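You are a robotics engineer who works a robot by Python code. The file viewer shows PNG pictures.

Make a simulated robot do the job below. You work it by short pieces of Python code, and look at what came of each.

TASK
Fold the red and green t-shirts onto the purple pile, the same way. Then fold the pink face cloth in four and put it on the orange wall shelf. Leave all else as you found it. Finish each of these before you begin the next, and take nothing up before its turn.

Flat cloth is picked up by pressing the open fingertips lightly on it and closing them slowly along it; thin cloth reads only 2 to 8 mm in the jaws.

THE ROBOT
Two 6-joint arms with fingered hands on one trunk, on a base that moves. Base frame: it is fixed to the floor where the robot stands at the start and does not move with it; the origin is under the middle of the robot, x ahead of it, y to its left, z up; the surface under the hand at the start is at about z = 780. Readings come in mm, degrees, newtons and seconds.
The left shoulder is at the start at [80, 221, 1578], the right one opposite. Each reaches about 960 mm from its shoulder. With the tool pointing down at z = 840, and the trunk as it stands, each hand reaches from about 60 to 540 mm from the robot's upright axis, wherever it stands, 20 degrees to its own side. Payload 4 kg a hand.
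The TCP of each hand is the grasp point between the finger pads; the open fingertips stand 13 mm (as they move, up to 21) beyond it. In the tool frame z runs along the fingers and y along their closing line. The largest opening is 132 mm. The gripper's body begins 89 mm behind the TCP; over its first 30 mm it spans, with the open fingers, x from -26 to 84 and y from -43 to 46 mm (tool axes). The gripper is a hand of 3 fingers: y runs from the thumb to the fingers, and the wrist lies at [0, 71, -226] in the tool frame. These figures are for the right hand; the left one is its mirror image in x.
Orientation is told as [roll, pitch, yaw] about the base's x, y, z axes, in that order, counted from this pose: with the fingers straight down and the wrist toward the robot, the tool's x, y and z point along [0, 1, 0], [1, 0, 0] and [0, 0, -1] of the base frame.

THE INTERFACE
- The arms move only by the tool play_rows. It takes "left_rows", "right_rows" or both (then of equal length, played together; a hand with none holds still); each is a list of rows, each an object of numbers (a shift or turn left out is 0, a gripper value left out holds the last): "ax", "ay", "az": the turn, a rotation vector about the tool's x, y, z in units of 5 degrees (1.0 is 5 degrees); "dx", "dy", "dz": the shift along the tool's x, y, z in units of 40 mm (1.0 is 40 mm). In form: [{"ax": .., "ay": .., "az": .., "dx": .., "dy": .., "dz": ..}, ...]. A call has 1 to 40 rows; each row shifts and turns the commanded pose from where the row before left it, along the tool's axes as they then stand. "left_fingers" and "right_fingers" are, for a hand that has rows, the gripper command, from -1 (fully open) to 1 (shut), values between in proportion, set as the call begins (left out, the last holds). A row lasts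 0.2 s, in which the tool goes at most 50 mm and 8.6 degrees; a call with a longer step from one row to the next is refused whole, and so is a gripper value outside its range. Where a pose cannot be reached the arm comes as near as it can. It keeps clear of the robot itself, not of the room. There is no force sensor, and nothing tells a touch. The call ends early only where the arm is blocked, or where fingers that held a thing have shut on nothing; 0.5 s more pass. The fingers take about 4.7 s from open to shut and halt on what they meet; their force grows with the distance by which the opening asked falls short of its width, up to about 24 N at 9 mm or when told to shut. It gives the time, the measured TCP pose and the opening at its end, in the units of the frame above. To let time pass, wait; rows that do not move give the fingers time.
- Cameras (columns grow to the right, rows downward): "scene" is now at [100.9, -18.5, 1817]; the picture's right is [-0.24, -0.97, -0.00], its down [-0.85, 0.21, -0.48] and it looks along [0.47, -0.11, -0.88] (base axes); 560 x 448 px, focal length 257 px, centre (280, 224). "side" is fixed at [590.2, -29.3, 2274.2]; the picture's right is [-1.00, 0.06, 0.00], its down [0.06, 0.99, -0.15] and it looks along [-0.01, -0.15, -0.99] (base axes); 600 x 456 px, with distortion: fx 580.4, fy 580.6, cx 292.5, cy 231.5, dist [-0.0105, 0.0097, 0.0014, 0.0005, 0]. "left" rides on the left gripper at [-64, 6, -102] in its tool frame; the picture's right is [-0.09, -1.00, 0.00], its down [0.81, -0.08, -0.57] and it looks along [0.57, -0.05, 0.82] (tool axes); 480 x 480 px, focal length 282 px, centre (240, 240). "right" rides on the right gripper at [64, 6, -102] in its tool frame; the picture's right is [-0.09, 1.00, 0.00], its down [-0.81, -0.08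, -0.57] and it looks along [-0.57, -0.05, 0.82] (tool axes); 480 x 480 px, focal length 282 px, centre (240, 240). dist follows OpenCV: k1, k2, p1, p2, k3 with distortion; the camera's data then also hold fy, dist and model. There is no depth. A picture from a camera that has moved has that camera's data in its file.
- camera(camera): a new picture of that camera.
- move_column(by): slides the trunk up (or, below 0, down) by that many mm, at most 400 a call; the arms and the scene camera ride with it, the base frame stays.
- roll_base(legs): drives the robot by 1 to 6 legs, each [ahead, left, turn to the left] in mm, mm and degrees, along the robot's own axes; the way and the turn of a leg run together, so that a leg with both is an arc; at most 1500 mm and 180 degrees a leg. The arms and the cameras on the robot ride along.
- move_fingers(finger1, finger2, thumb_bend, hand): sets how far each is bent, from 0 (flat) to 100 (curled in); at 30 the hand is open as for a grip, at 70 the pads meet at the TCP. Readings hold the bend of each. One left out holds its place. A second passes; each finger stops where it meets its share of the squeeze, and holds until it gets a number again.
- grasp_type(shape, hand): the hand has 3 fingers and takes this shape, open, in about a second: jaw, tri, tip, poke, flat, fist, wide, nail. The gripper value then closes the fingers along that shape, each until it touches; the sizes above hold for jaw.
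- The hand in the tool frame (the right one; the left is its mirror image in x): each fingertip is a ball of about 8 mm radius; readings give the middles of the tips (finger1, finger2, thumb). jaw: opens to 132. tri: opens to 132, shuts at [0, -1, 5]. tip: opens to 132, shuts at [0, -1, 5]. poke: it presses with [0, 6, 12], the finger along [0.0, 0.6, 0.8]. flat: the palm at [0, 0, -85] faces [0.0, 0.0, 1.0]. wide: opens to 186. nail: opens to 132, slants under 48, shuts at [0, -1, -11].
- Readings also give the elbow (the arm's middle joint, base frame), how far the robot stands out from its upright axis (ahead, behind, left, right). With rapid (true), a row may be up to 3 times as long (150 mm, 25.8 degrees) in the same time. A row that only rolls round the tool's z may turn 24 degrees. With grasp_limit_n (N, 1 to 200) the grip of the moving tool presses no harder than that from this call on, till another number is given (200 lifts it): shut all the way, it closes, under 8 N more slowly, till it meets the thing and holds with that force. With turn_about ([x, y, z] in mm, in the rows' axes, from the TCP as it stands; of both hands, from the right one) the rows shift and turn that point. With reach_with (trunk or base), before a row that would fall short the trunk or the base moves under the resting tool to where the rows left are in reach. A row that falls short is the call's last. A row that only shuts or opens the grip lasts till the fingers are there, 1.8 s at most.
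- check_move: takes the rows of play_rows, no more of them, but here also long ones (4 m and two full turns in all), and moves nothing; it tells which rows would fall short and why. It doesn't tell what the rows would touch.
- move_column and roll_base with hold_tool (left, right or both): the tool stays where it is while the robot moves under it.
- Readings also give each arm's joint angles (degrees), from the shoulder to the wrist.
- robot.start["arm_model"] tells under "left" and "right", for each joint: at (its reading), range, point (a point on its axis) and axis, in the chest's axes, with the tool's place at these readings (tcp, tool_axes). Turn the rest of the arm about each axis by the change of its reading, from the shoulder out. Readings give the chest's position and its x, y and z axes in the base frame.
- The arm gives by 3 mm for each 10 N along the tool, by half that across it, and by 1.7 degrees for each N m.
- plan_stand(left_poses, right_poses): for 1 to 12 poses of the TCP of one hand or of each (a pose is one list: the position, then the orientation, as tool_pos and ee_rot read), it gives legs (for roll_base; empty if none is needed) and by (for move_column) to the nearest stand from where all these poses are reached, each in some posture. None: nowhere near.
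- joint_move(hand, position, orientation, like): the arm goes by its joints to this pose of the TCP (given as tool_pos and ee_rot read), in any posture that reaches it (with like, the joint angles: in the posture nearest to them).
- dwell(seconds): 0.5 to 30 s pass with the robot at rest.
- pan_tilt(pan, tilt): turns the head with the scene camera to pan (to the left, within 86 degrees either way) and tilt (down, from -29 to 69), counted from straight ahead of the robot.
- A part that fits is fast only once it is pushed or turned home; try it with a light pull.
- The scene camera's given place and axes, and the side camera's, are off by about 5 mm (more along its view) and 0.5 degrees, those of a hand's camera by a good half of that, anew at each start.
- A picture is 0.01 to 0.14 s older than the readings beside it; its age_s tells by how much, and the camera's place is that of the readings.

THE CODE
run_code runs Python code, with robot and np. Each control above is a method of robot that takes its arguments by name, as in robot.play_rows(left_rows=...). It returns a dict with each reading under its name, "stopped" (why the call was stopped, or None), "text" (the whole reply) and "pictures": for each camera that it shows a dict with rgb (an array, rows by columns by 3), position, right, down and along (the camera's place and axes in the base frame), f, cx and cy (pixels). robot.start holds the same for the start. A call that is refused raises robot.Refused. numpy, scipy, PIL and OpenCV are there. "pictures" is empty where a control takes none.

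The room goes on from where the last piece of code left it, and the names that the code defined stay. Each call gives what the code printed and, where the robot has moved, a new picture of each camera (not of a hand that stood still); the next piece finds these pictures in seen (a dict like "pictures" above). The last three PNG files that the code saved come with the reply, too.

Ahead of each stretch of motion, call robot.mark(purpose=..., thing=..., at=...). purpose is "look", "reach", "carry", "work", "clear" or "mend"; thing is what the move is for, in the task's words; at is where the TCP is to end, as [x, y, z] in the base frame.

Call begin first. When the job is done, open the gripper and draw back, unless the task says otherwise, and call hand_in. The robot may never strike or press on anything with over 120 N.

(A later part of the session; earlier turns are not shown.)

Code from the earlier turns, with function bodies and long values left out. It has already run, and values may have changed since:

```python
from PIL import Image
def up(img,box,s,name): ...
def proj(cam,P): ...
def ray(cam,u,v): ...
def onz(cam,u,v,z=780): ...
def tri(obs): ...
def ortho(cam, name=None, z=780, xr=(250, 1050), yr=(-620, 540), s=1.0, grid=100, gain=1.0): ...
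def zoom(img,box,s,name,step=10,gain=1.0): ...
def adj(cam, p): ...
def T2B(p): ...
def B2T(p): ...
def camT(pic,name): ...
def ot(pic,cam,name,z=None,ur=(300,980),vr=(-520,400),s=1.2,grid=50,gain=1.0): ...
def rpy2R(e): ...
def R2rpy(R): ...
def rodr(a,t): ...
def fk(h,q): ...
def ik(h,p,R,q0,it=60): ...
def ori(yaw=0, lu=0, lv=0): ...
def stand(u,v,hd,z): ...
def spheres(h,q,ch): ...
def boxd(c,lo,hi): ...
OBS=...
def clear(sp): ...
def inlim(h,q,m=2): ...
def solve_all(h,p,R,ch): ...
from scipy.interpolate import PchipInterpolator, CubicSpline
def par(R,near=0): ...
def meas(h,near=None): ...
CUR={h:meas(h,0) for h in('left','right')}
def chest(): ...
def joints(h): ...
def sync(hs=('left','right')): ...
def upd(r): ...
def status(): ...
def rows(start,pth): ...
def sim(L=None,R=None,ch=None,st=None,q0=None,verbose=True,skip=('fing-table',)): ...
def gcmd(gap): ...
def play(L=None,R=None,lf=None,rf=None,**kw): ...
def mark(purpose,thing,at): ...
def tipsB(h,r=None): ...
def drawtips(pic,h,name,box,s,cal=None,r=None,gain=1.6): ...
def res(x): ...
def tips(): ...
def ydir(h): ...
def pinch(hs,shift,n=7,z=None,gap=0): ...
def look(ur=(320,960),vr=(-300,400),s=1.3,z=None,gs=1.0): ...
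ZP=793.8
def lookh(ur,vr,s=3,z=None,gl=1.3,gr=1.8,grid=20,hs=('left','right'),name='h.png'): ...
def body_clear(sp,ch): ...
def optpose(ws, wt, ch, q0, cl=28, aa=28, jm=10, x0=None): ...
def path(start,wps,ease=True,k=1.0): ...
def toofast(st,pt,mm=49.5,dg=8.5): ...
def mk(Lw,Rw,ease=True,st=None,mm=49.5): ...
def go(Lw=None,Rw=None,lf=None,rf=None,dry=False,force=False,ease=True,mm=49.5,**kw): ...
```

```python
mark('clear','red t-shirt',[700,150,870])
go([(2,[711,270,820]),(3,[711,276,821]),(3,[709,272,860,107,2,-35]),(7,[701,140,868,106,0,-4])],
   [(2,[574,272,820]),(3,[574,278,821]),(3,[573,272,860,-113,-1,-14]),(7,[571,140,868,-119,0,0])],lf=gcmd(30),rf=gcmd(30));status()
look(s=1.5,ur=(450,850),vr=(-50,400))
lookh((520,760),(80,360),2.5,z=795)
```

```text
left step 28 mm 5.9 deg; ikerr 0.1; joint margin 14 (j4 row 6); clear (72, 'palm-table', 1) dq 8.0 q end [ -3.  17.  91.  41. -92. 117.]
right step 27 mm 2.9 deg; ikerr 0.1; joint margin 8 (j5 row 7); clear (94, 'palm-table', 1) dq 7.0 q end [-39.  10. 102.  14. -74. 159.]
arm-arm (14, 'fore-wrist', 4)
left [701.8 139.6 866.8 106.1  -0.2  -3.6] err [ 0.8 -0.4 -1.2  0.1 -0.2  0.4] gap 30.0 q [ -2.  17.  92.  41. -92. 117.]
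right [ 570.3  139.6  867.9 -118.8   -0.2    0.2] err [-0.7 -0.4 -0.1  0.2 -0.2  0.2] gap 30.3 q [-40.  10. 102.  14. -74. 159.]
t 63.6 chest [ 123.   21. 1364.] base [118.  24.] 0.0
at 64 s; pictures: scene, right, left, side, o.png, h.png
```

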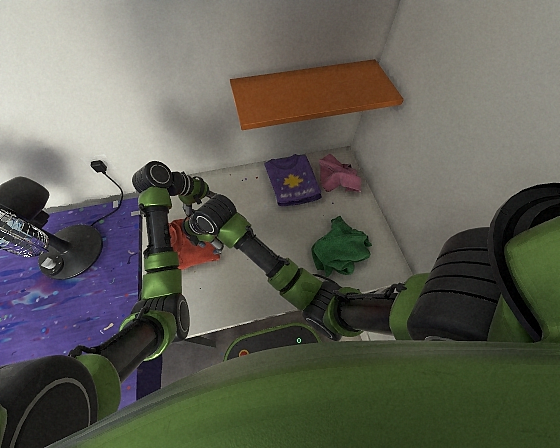

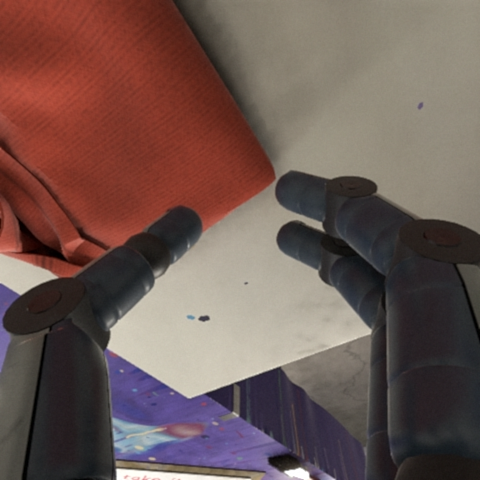

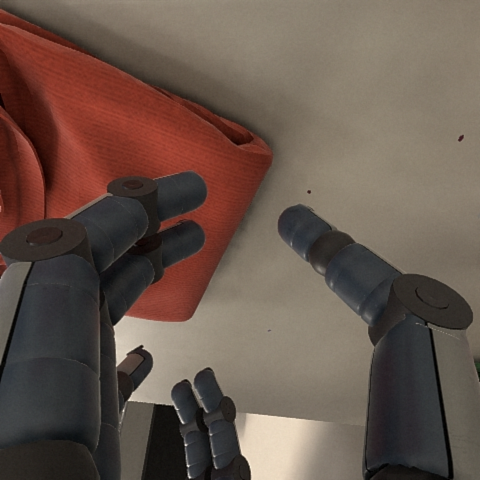

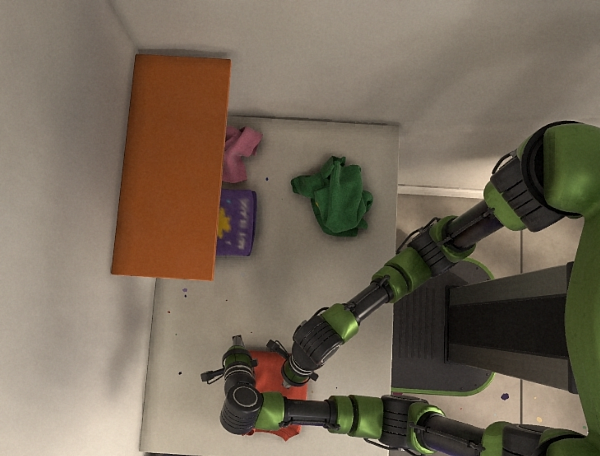

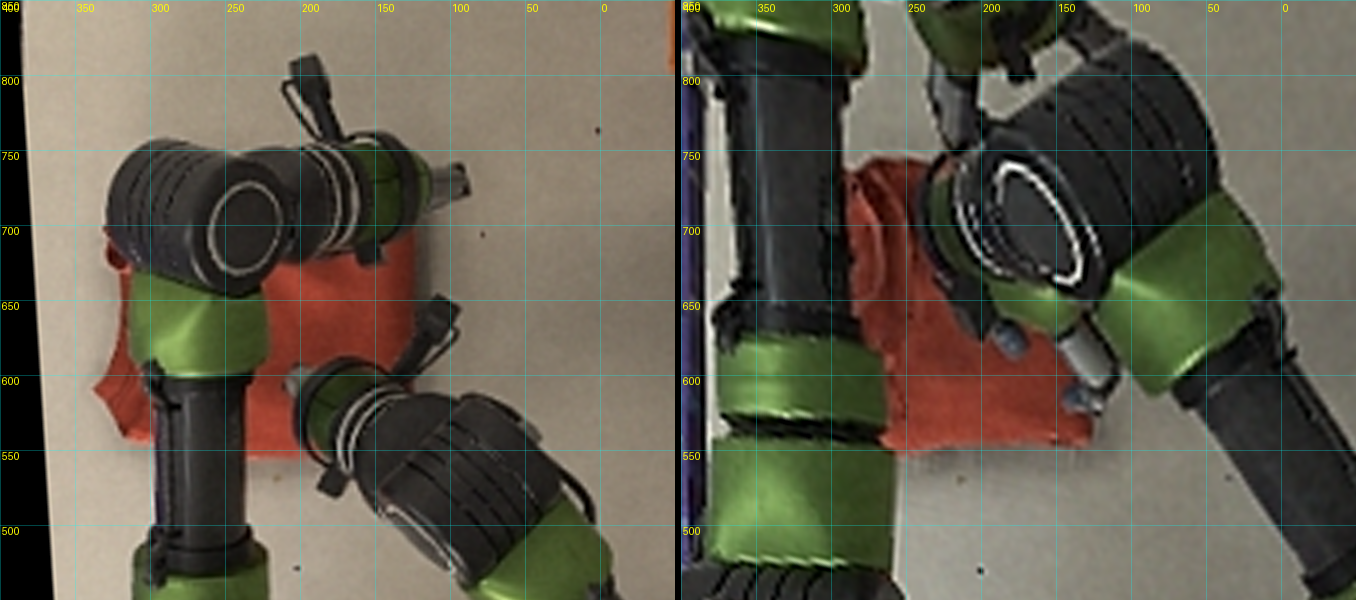

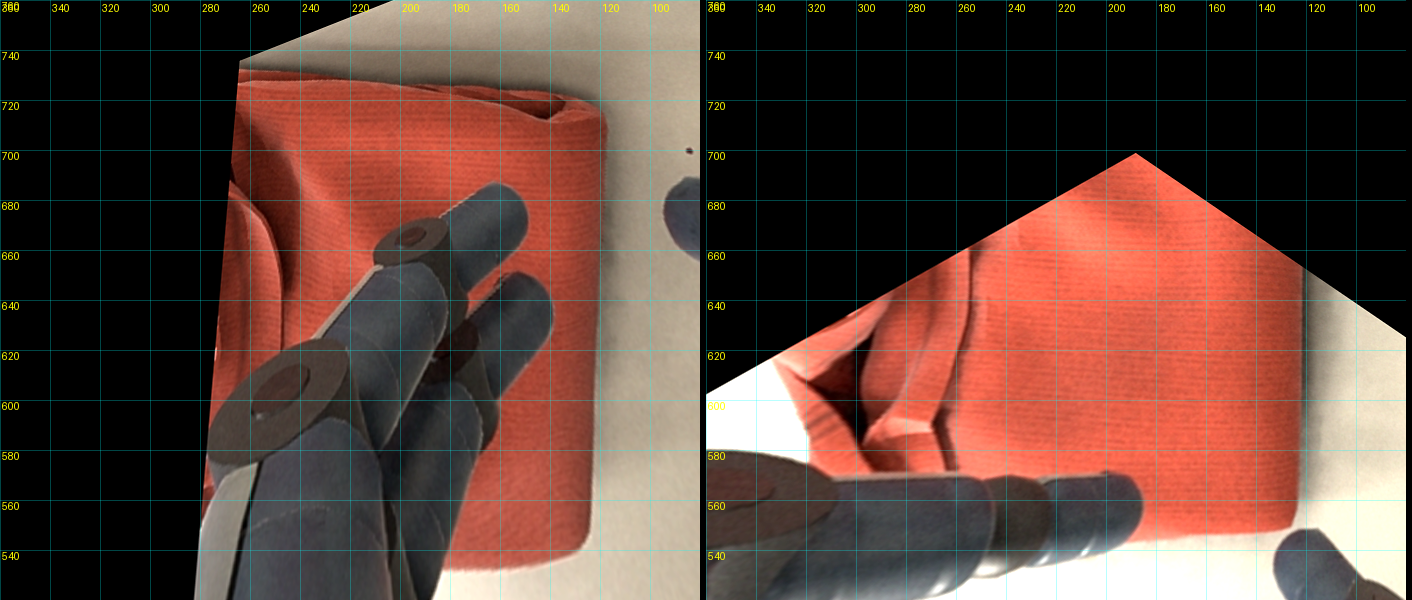

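```python
def pair(c,psi,hs=63):
    d=np.array([np.cos(np.radians(psi)),np.sin(np.radians(psi)),0])*hs
    return np.array(c)+d,np.array(c)-d
def plan_keys(keys,ch,q,hs=63,wt=(20,20,20),**kw):
    out=[];x0=None
    for c,psi,oL,oR in keys:
        a,b=pair(c,psi,hs)
        W,q,cost,x0=optpose({'left':[*a,*oL],'right':[*b,*oR]},{'left':[0,0,0,*wt],'right':[0,0,0,*wt]},ch,q,x0=x0,**kw)
        print(np.round(W['left']),np.round(W['right']),round(cost,1),np.round(q['left']),np.round(q['right']));out.append(W)
    return out
keys=[((637,160,900),0,(106,0,-5),(-115,5,0)),
((637,140,1010),20,(115,10,-15),(-95,25,0)),
((650,20,1040),55,(128,30,-25),(-65,45,5)),
((720,-150,1045),85,(135,50,-45),(-35,72,15)),
((830,-198,1035),90,(135,57,-52),(-25,85,22)),
((922,-198,1025),90,(135,57,-52),(-25,85,22)),
((840,-198,925),90,(135,52,-48),(-20,72,20)),
((730,-198,835),90,(135,45,-40),(-15,62,18))]
q0={h:joints(h) for h in CUR}
for ch in(chest(),stand(118,-110,0,1364)):
    print(ch[0]);K=plan_keys(keys,ch,q0,aa=15)
```

```text
[ 122.7   20.9 1364.2]
[700. 160. 900. 106.   0.  -5.] [ 574.  160.  900. -115.    5.    0.] 0.0 [  0.  18.  95.  43. -97. 118.] [-42.  12. 104.  12. -76. 157.]
[ 696.  162. 1010.  115.   10.  -15.] [ 578.  118. 1010.  -95.   25.    0.] 0.0 [  5.  17. 113.  52. -95. 131.] [-41.  10. 125.  13. -88. 133.]
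[ 686.   72. 1040.  128.   30.  -25.] [ 614.  -32. 1040.  -64.   41.    5.] 0.0 [ -6.   3. 125.  47. -63. 136.] [ -16.    2.  137.   34. -104.   85.]
[ 725.  -87. 1045.  135.   50.  -45.] [ 715. -213. 1045.  -35.   72.   15.] 0.0 [-26.   3. 106.  87. -18.  96.] [ 18.   1. 124.  46. -97.  16.]
[ 830. -135. 1035.  135.   59.  -54.] [ 830. -261. 1035.  -25.   85.   22.] 0.0 [-25.  20.  73. 148. -32.  34.] [ 21.  13.  98.  51. -81. -10.]
[ 922. -135. 1025.  135.   57.  -52.] [ 922. -261. 1025.  -26.   96.   23.] 0.0 [-22.  38.  44. 148. -41.  33.] [ 18.  24.  73.  61. -63. -27.]
[ 840. -135.  925.  135.   52.  -48.] [ 840. -261.  925.  -20.   72.   20.] 0.0 [-25.  24.  54. 149. -38.  30.] [ 19.  16.  85.  41. -81. -13.]
[ 730. -135.  835.  135.   45.  -40.] [ 730. -261.  835.  -15.   62.   18.] 0.0 [-32.  10.  67. 152. -26.  25.] [ 22.   3.  93.  33. -86. -18.]
[ 123. -110. 1364.]
[700. 160. 900. 107.   4.  -9.] [ 574.  160.  900. -113.    2.    6.] 0.0 [  18.   19.   92.   52. -104.  105.] [-50.  25.  84.  14. -66. 162.]
[ 696.  162. 1010.  115.   10.  -15.] [ 578.  118. 1010.  -95.   25.    0.] 0.0 [  21.   20.  107.   60. -105.  122.] [-54.  22. 106.   5. -80. 141.]
[ 686.   72. 1040.  128.   30.  -25.] [ 614.  -32. 1040.  -65.   45.    5.] 0.0 [ 15.   4. 123.  64. -77. 126.] [-38.   7. 128.  18. -92.  95.]
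[ 725.  -87. 1045.  135.   50.  -45.] [ 715. -213. 1045.  -35.   72.   15.] 0.0 [ -6.  -3. 112.  92. -36.  97.] [ -4.  -2. 127.  33. -86.  30.]
[ 830. -135. 1035.  135.   59.  -54.] [ 830. -261. 1035.  -25.   85.   22.] 0.0 [-11.  13.  82. 131. -40.  56.] [  4.   9. 104.  42. -71.   2.]
[ 922. -135. 1025.  135.   57.  -52.] [ 922. -261. 1025.  -26.   95.   22.] 0.0 [ -9.  29.  59. 133. -45.  52.] [  3.  20.  80.  51. -53. -14.]
[ 840. -135.  925.  135.   52.  -48.] [ 840. -261.  925.  -20.   72.   20.] 0.0 [-10.  16.  66. 131. -44.  51.] [  3.  12.  90.  35. -73.   0.]
[ 730. -135.  835.  135.   45.  -40.] [ 730. -261.  835.  -15.   62.   18.] 0.0 [-14.   1.  78. 125. -36.  52.] [  3.  -2.  98.  28. -76.  -1.]
at 64 s; pictures: none, as the robot has not moved
```

```python
mark('reach','red t-shirt',[699,131,797])
go([(4,[699,131,810,106,0,0]),(3,[699,131,796.5])],[(4,[572,135,810,-119,0,0]),(3,[572,135,795.5])]);status()
pinch(['left','right'],{'left':10,'right':-10},n=6,z={'left':796,'right':795});status();tips()
```

```text
left step 20 mm 1.4 deg; ikerr 0.1; joint margin 24 (j4 row 0); clear (76, 'palm-table', 6) dq 3.0 q end [ -5.  16.  82.  37. -83. 111.]
right step 20 mm 0.0 deg; ikerr 0.1; joint margin 13 (j5 row 0); clear (75, 'palm-table', 6) dq 3.0 q end [-39.   8.  92.  16. -63. 155.]
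arm-arm (15, 'palm-cam', 3)
left [699.8 131.3 800.5 106.1  -0.    0.4] err [ 0.8  0.3  4.   0.1 -0.   0.4] gap 30.0 q [ -5.  16.  83.  37. -83. 112.]
right [ 571.8  135.9  799.9 -118.8    0.2    0.6] err [-0.2  0.9  4.4  0.2  0.2  0.6] gap 31.1 q [-39.   8.  93.  16. -63. 155.]
t 65.4 chest [ 120.   20. 1364.] base [118.  24.] 0.0
left step 3 mm 0.0 deg; ikerr 0.1; joint margin 32 (j4 row 4); clear (75, 'palm-table', 0) dq 0.0 q end [ -4.  16.  82.  37. -83. 110.]
right step 3 mm 0.0 deg; ikerr 0.1; joint margin 17 (j5 row 4); clear (74, 'palm-table', 0) dq 0.0 q end [-39.  10.  89.  16. -62. 155.]
arm-arm (9, 'palm-cam', 3)
left [697.2 140.3 799.9 106.    0.    0.2] err [ 1.  -0.3  3.9 -0.   0.   0.2] gap 7.0 q [ -4.  15.  83.  37. -84. 111.]
right [ 576.9  144.4  798.7 -118.8    0.1    0.5] err [0.1 0.6 3.7 0.2 0.1 0.5] gap 4.1 q [-39.  10.  91.  16. -63. 156.]
t 67.7 chest [ 120.   20. 1364.] base [118.  24.] 0.0
left [[-11.8, 13.6, 3.3], [12.3, 10.8, 4.7], [-0.3, -6.0, 3.0]] [68.0, 69.0, 72.0]
right [[11.9, 3.9, 5.1], [-11.6, 3.8, 5.5], [0.1, -14.0, 2.7]] [71.0, 71.0, 65.0]
at 68 s; pictures: scene, right, left, side
```

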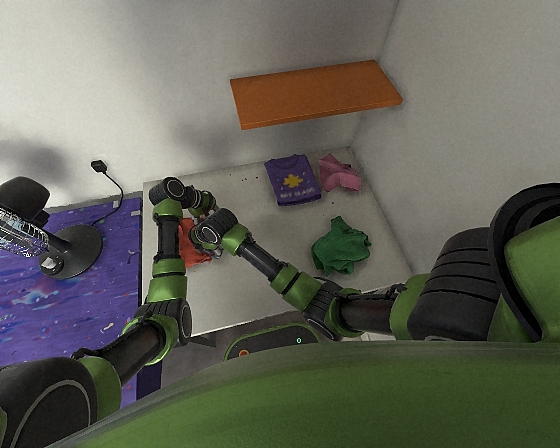

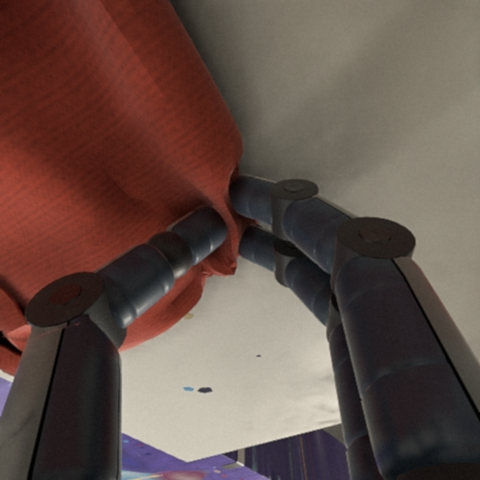

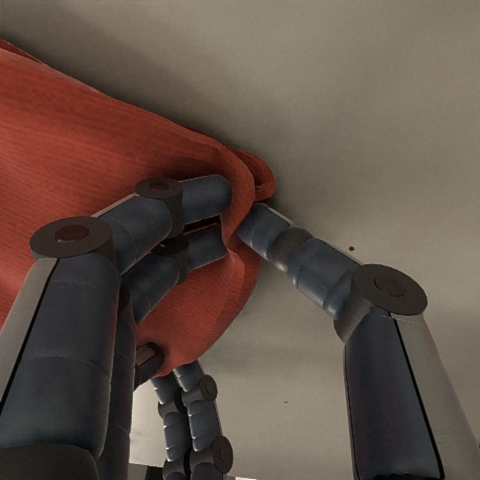

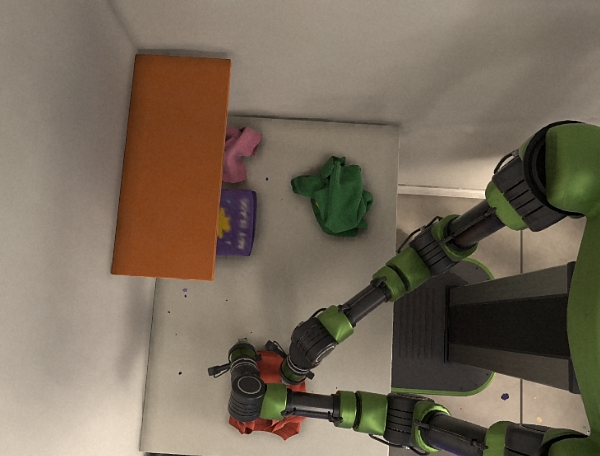

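```python
def carry(keys,hs,**kw):
    Lw=[];Rw=[]
    for n,c,psi,oL,oR in keys:
        a,b=pair(c,psi,hs);Lw.append((n,[*a,*oL]));Rw.append((n,[*b,*oR]))
    return go(Lw,Rw,**kw)
mark('carry','red t-shirt',[730,-198,835])
carry([(6,(637,165,890),0,(106,0,-5),(-116,5,0)),
(7,(637,140,1005),15,(113,8,-13),(-100,20,0)),
(4,(640,85,1032),35,(120,18,-20),(-82,32,2)),
(4,(652,15,1042),57,(128,30,-27),(-64,43,5))],63);status();tips()
```

```text
left step 21 mm 5.1 deg; ikerr 0.0; joint margin 16 (j4 row 9); clear (80, 'palm-table', 0) dq 7.0 q end [ -5.   3. 124.  50. -62. 135.]
right step 30 mm 6.8 deg; ikerr 0.0; joint margin 10 (j2 row 20); clear (79, 'palm-table', 0) dq 10.0 q end [ -15.    1.  137.   34. -103.   83.]
arm-arm (9, 'palm-cam', 0)
left [ 687.5   67.8 1040.2  127.9   29.8  -27. ] err [ 1.2 -0.1 -1.8 -0.1 -0.2 -0. ] gap 5.9 q [ -5.   2. 125.  50. -63. 135.]
right [ 618.   -38.2 1041.3  -64.1   42.7    5. ] err [ 0.3 -0.3 -0.7 -0.1 -0.3  0. ] gap 2.6 q [ -15.    1.  138.   34. -103.   84.]
t 73.4 chest [ 122.   20. 1364.] base [118.  24.] 0.0
left [[-11.8, 12.2, 2.9], [11.6, 10.4, 3.3], [-0.3, -6.0, 3.0]] [69.0, 70.0, 72.0]
right [[11.9, 3.9, 5.1], [-11.4, 3.1, 5.0], [-0.1, -10.7, 0.9]] [71.0, 72.0, 66.0]
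at 73 s; pictures: scene, right, left, side
```

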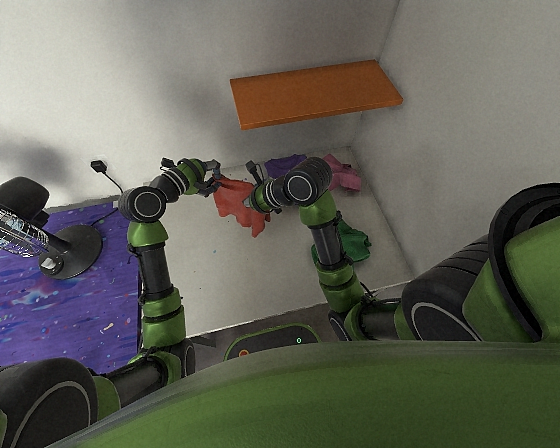

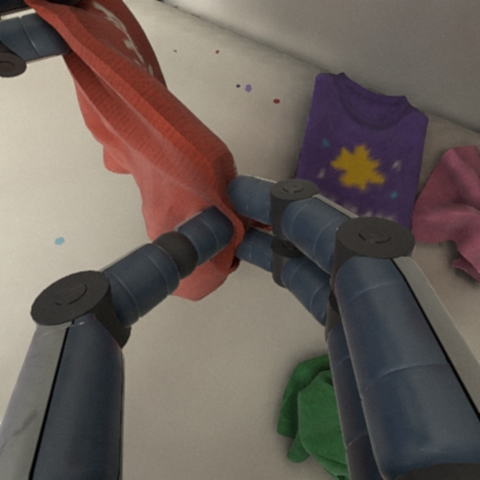

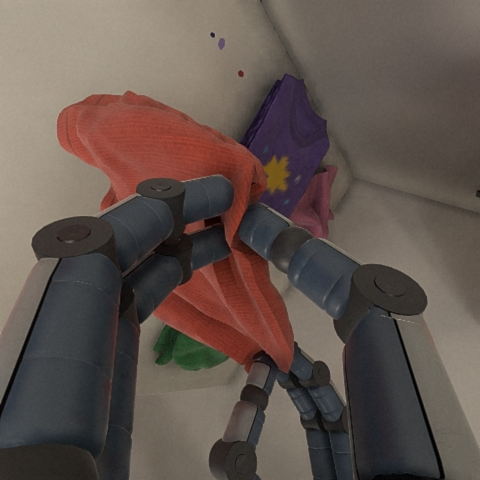

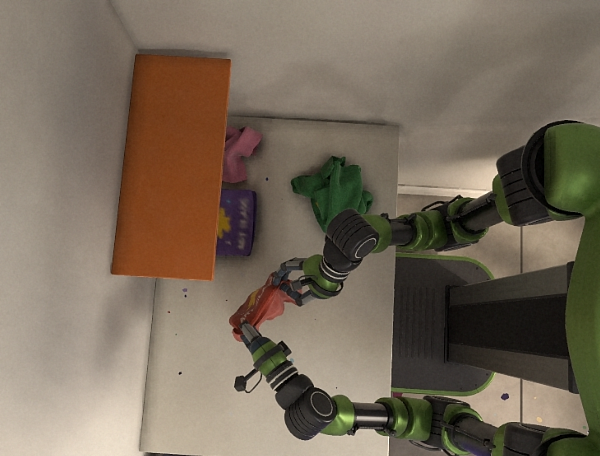

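```python
P3={k:dict(v) for k,v in seen.items()}
zoom(seen['scene']['rgb'],(190,150,330,250),8,'a.png',gain=1.3)
zoom(seen['right']['rgb'],(280,55,480,290),5,'b.png',gain=2.0)
zoom(seen['side']['rgb'],(210,180,320,350),6,'c.png',gain=1.5)
```

```text
at 73 s; pictures: a.png, b.png, c.png
```

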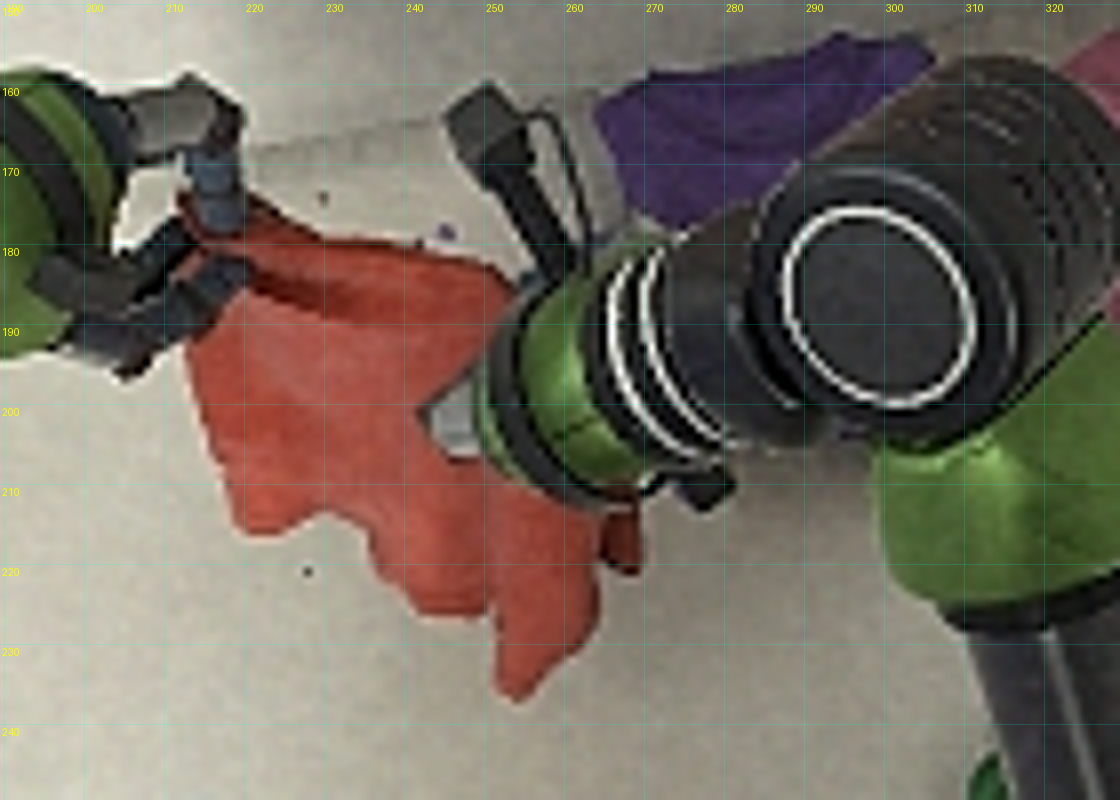

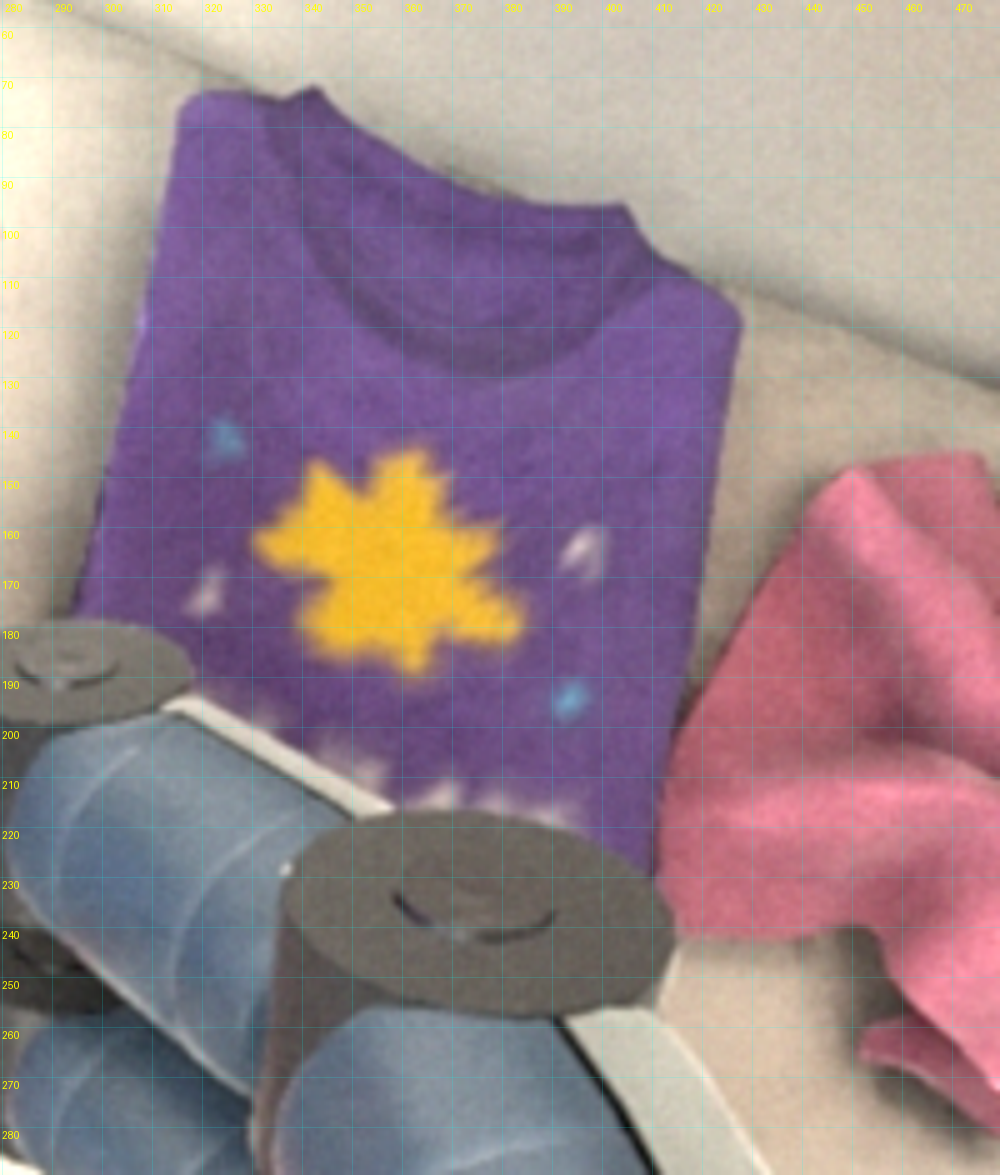

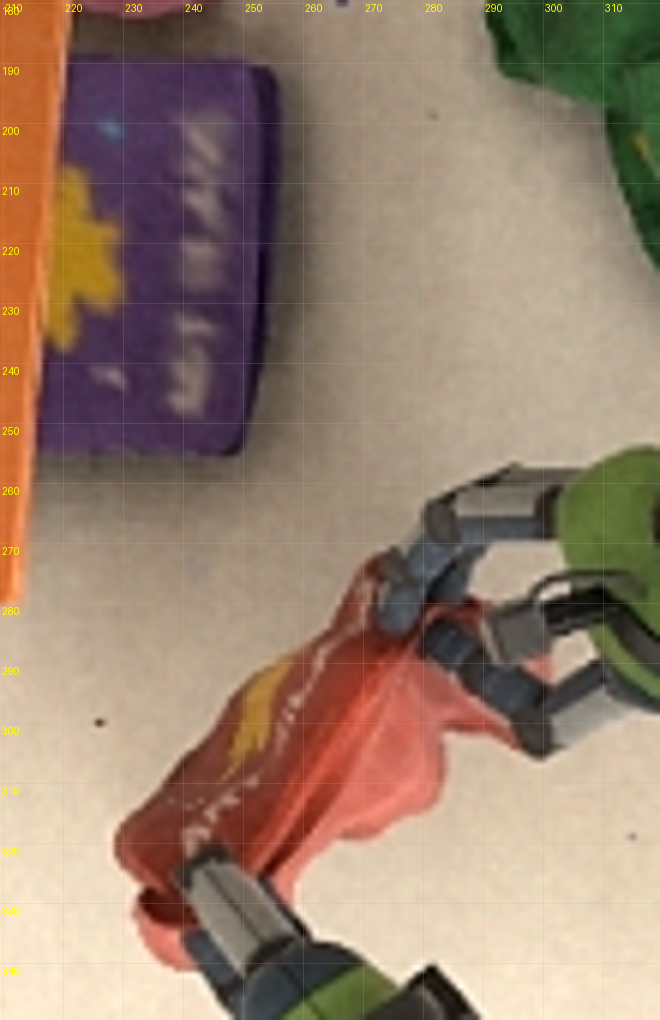

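```python
cr=camT(P3['right'],'right');cl=camT(P3['left'],'left');sc=camT(P3['scene'],'scene');sd=camT(P3['side'],'side')
print(tri([(cr,393.5,194.5),(sd,227.8,200.7)]),tri([(cr,321,173),(sd,227.5,242.3)]))
print('neck',tri([(cr,343,72),(cl,286,74),(sc,271,158.5)]),tri([(cr,404.5,95.5),(cl,326,120),(sc,294,153.5)]))
for p in[(315,75),(428,118),(343,72),(404.5,95.5),(294,180),(411,225)]:print(onz(cr,*p,812))
for p in[(249,254.5),(252,190),(255,222)]:print(onz(sd,*p,808))
print('wing',tri([(sc,254,237),(sd,298,305)]),tri([(sc,246,226.5),(sd,282,312)]),tri([(sc,222,216),(sd,256,333)]))
```

```text
(array([ 774.4, -249.7,  821.1]), [array([0.2, 0.3]), array([-0.2,  0.1])]) (array([ 766.4, -142.2,  823. ]), [array([0.1, 0.1]), array([-0.,  0.])])
neck (array([ 946.7, -142.7,  781.7]), [array([-5.4,  5.9]), array([ 9.5, -3.4]), array([0.1, 1.2])]) (array([ 932.6, -238.1,  810.6]), [array([-1.4,  1.3]), array([ 1. , -0.2]), array([ 0. , -0.1])])
[ 908.4 -100.4  812. ]
[ 914.1 -283.4  812. ]
[ 930.5 -138.7  812. ]
[ 934.1 -239.   812. ]
[ 749.5 -112.6  812. ]
[ 745.9 -290.7  812. ]
[ 710.9 -116.1  808. ]
[ 715.1 -284.6  808. ]
[ 701.4 -201.   808. ]
wing (array([578.9,   1. , 842.7]), [array([-1.2,  0.3]), array([ 0. , -1.6])]) (array([617. ,  20.1, 855. ]), [array([-1.3,  0.3]), array([ 0. , -1.8])]) (array([675.8,  83.1, 856.2]), [array([ 1.3, -0.4]), array([0.2, 1.9])])
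at 73 s; pictures: none, as the robot has not moved
```

```python
keys=[(7,(712,-135,1044),83,(132,48,-47),(-38,70,14)),
(6,(830,-195,1036),90,(132,56,-55),(-25,87,22)),
(6,(918,-195,1028),90,(132,56,-54),(-26,97,23))]
if carry(keys,64,dry=True): carry(keys,64);status()
```

```text
left step 27 mm 5.2 deg; ikerr 0.1; joint margin 19 (j3 row 18); clear (23, 'palm-shelf', 12) dq 13.0 q end [-21.  37.  45. 145. -43.  35.]
right step 35 mm 7.1 deg; ikerr 0.2; joint margin 10 (j2 row 0); clear (30, 'wrist-shelf', 18) dq 12.0 q end [ 17.  24.  74.  61. -62. -27.]
arm-arm (91, 'palm-cam', 0)
left step 27 mm 5.2 deg; ikerr 0.1; joint margin 19 (j3 row 18); clear (23, 'palm-shelf', 12) dq 13.0 q end [-21.  37.  45. 145. -43.  35.]
right step 35 mm 7.1 deg; ikerr 0.2; joint margin 10 (j2 row 0); clear (30, 'wrist-shelf', 18) dq 12.0 q end [ 17.  24.  74.  61. -62. -27.]
arm-arm (91, 'palm-cam', 0)
left [ 918.8 -130.4 1025.3  132.    55.7  -53.5] err [ 0.8  0.6 -2.7  0.  -0.3  0.5] gap 5.5 q [-20.  36.  48. 144. -42.  37.]
right [ 919.1 -258.4 1025.9  -26.3   97.    22.7] err [ 1.1  0.6 -2.1 -0.3 -0.  -0.3] gap 2.2 q [ 17.  23.  76.  61. -62. -26.]
t 82.1 chest [ 124.   19. 1364.] base [118.  24.] 0.0
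at 82 s; pictures: scene, right, left, side
```

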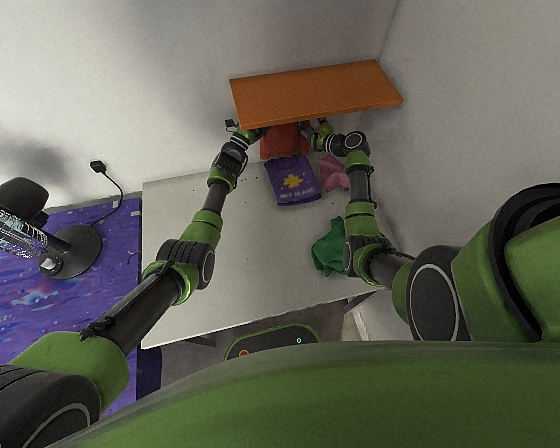

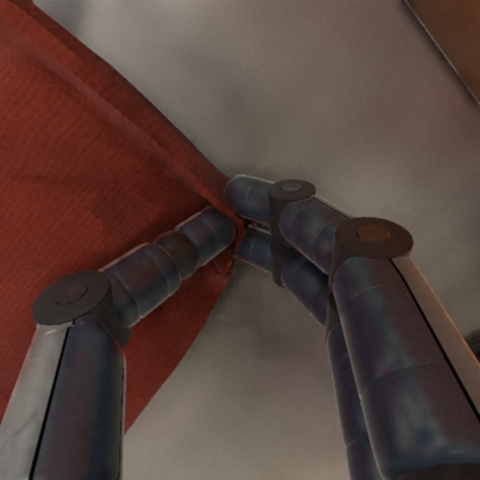

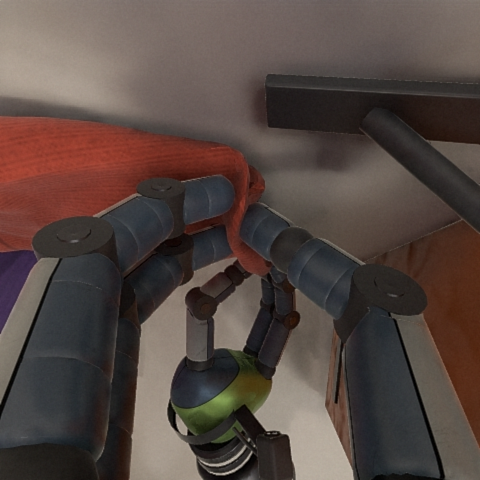

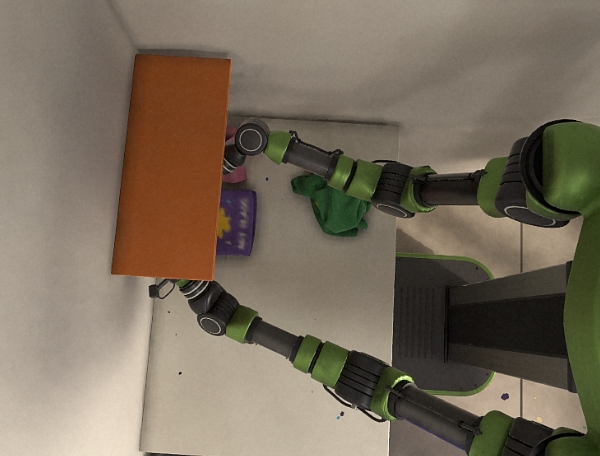

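```python
P4={k:dict(v) for k,v in seen.items()}
cl=camT(P4['left'],'left');sc=camT(P4['scene'],'scene');cr=camT(P4['right'],'right')
def onu(c,u,v,U):
    d=ray(c,u,v);return c['position']+d*(U-c['position'][0])/d[0]
def onv(c,u,v,V):
    d=ray(c,u,v);return c['position']+d*(V-c['position'][1])/d[1]
print(cl['position'])
for p in[(268,75),(268,128),(479,85),(479,142),(375,120)]:print(p,onu(cl,*p,945))
V=onu(cl,375,118,943)[1]
for p in[(375,122),(430,165),(479,205)]:print(onv(cl,*p,V))
print('shelf corner',onu(cl,328,268,950),onz(cl,479,212,1130),onz(cl,326,378,1130),onz(cl,400,245,1130))
zoom(seen['scene']['rgb'],(210,100,370,215),7,'a.png',gain=1.6)
zoom(seen['left']['rgb'],(240,40,480,480),2,'b.png',gain=1.8,step=0)
for p in[(261,158),(283,157),(308,152)]:print(onu(sc,*p,915),onz(sc,*p,830))
```

```text
[ 891.9  -16.4 1046.1]
(268, 75) [ 945.   -76.7 1035.2]
(268, 128) [ 945.   -99.2 1034.2]
(479, 85) [ 945.  -77. 1082.]
(479, 142) [ 945.   -98.2 1095. ]
(375, 120) [ 945.   -91.5 1064.8]
[ 941.8  -87.8 1063.9]
[ 930.9  -87.8 1077.9]
[ 921.7  -87.8 1089.1]
shelf corner [ 950.  -464.5 1110.7] [ 946.6 -155.7 1130. ] [ 787.6 -487.9 1130. ] [ 947.8 -244.9 1130. ]
[915.  -96.6 837.3] [921.6 -97.6 830. ]
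[ 915.  -186.8  820.4] [ 906.5 -184.5  830. ]
[ 915.  -292.3  823.3] [ 909.1 -289.8  830. ]
at 82 s; pictures: a.png, b.png
```

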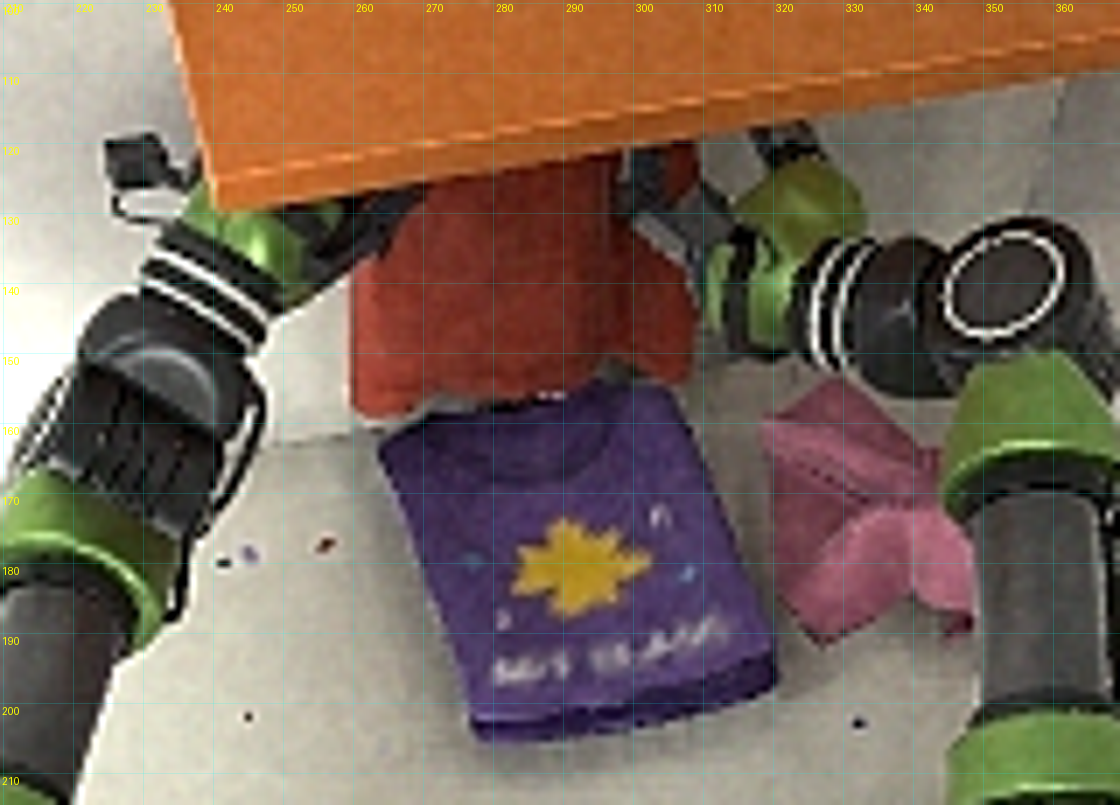

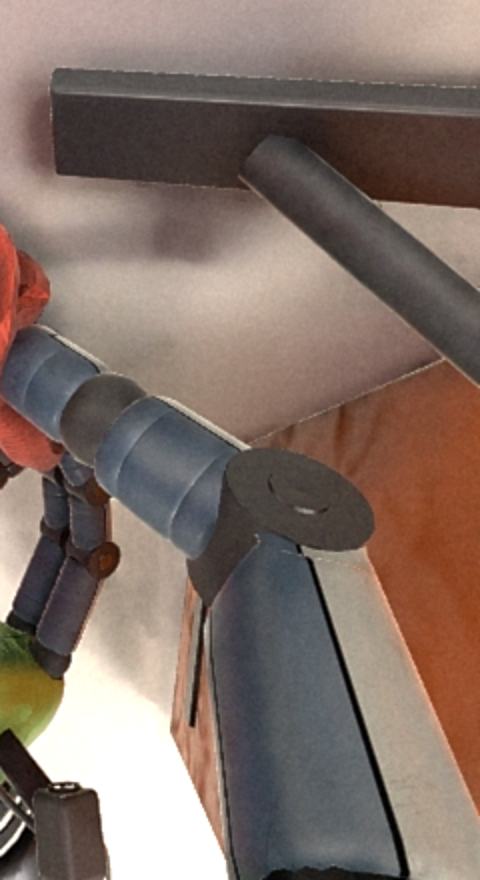

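```python
for i,v0 in enumerate((-88,-420)):
    OBS['brk%da'%i]=([925,v0-12,1033],[950,v0+12,1130]);OBS['brk%db'%i]=([893,v0-7,1090],[950,v0+7,1130]);OBS['brk%dc'%i]=([780,v0-12,1122],[950,v0+12,1130])
keys=[(3,(912,-195,1003),90,(132,56,-54),(-26,94,23)),
(2,(890,-195,978),90,(132,55,-53),(-24,88,22)),
(4,(830,-195,921),90,(132,51,-49),(-20,73,20)),
(5,(762,-195,862),90,(132,43,-41),(-16,60,18)),
(4,(728,-195,842),90,(132,38,-36),(-15,54,17))]
if carry(keys,64,dry=True): carry(keys,64);status()
look(s=2,ur=(640,980),vr=(-380,-20),z=835)
```

```text
left step 22 mm 2.5 deg; ikerr 0.2; joint margin 16 (j3 row 3); clear (8, 'fing-brk0b', 0) dq 5.0 q end [-30.   9.  75. 117. -18.  58.]
right step 22 mm 4.1 deg; ikerr 0.2; joint margin 20 (j4 row 17); clear (33, 'wrist-shelf', 0) dq 4.0 q end [ 20.   5.  95.  29. -95. -11.]
arm-arm (96, 'fing-cam', 17)
left step 22 mm 2.5 deg; ikerr 0.2; joint margin 16 (j3 row 3); clear (8, 'fing-brk0b', 0) dq 5.0 q end [-30.   9.  75. 117. -18.  58.]
right step 22 mm 4.1 deg; ikerr 0.2; joint margin 20 (j4 row 17); clear (33, 'wrist-shelf', 0) dq 4.0 q end [ 20.   5.  95.  29. -95. -11.]
arm-arm (96, 'fing-cam', 17)
left [ 728.3 -129.1  841.2  132.1   38.   -35.6] err [ 0.3  1.9 -0.8  0.1 -0.   0.4] gap 5.5 q [-30.   8.  76. 116. -18.  60.]
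right [ 729.1 -258.3  841.1  -14.8   54.    17.2] err [ 1.1  0.7 -0.9  0.2  0.   0.2] gap 2.2 q [ 20.   5.  95.  29. -95. -12.]
t 87.0 chest [ 122.   19. 1364.] base [118.  24.] 0.0
at 87 s; pictures: scene, right, left, side, o.png
```

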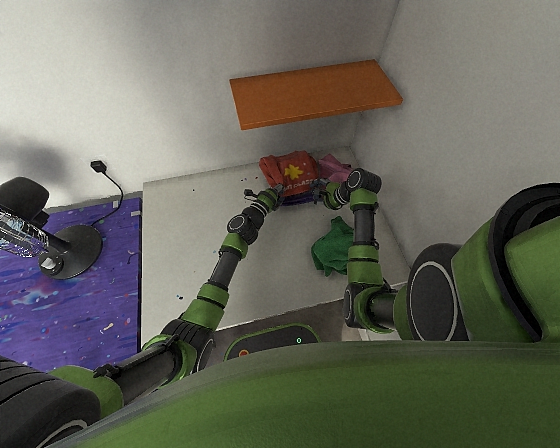

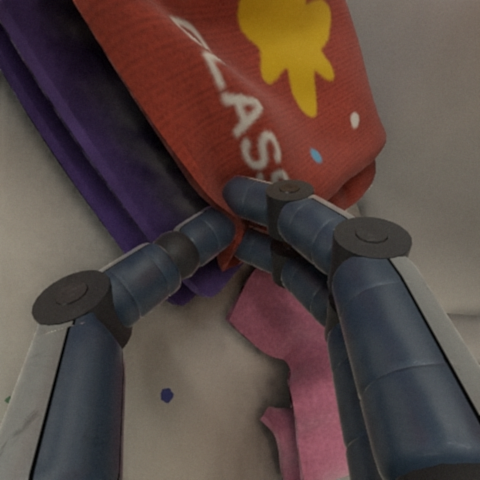

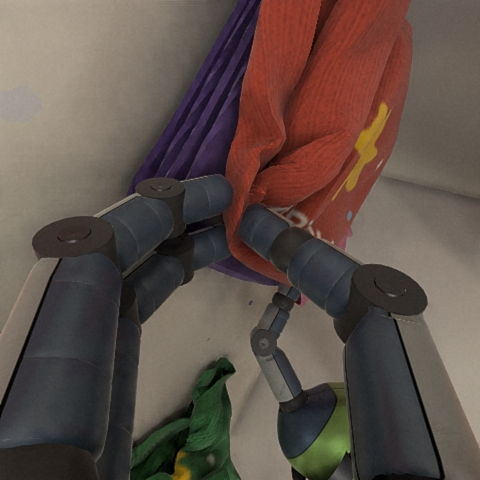

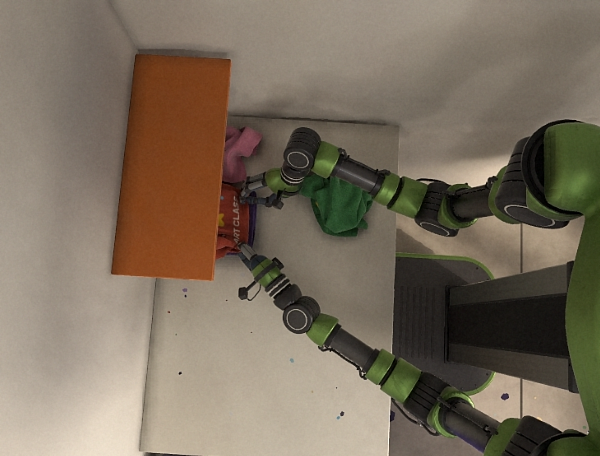

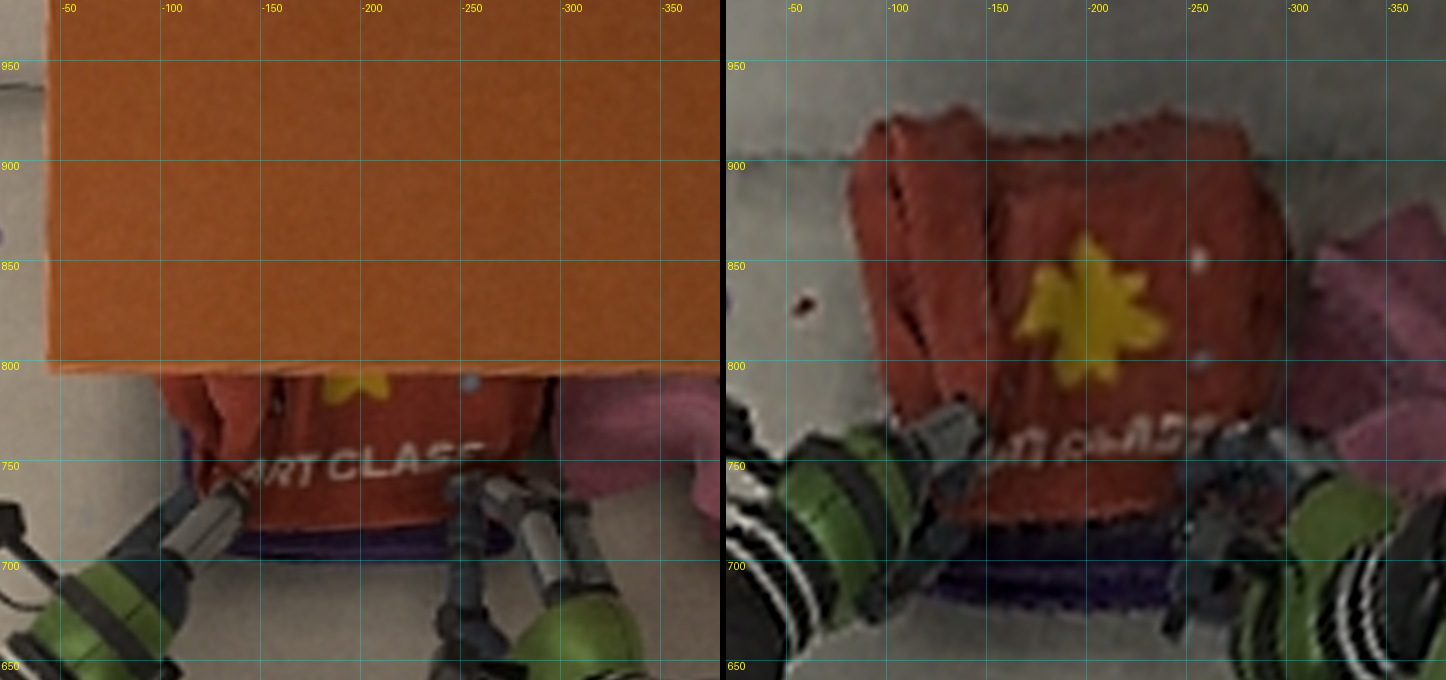

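```python
P5={k:dict(v) for k,v in seen.items()}
Image.fromarray(np.rot90(np.clip(seen['left']['rgb'][0:320,120:440].astype(float)*1.8,0,255).astype('u1'))).resize((960,960),Image.BICUBIC).save('a.png')
zoom(seen['scene']['rgb'],(245,135,345,215),10,'b.png',gain=2.0,step=0)
zoom(seen['right']['rgb'],(0,0,420,330),2.5,'c.png',gain=2.0,step=0)
```

```text
at 87 s; pictures: a.png, b.png, c.png
```

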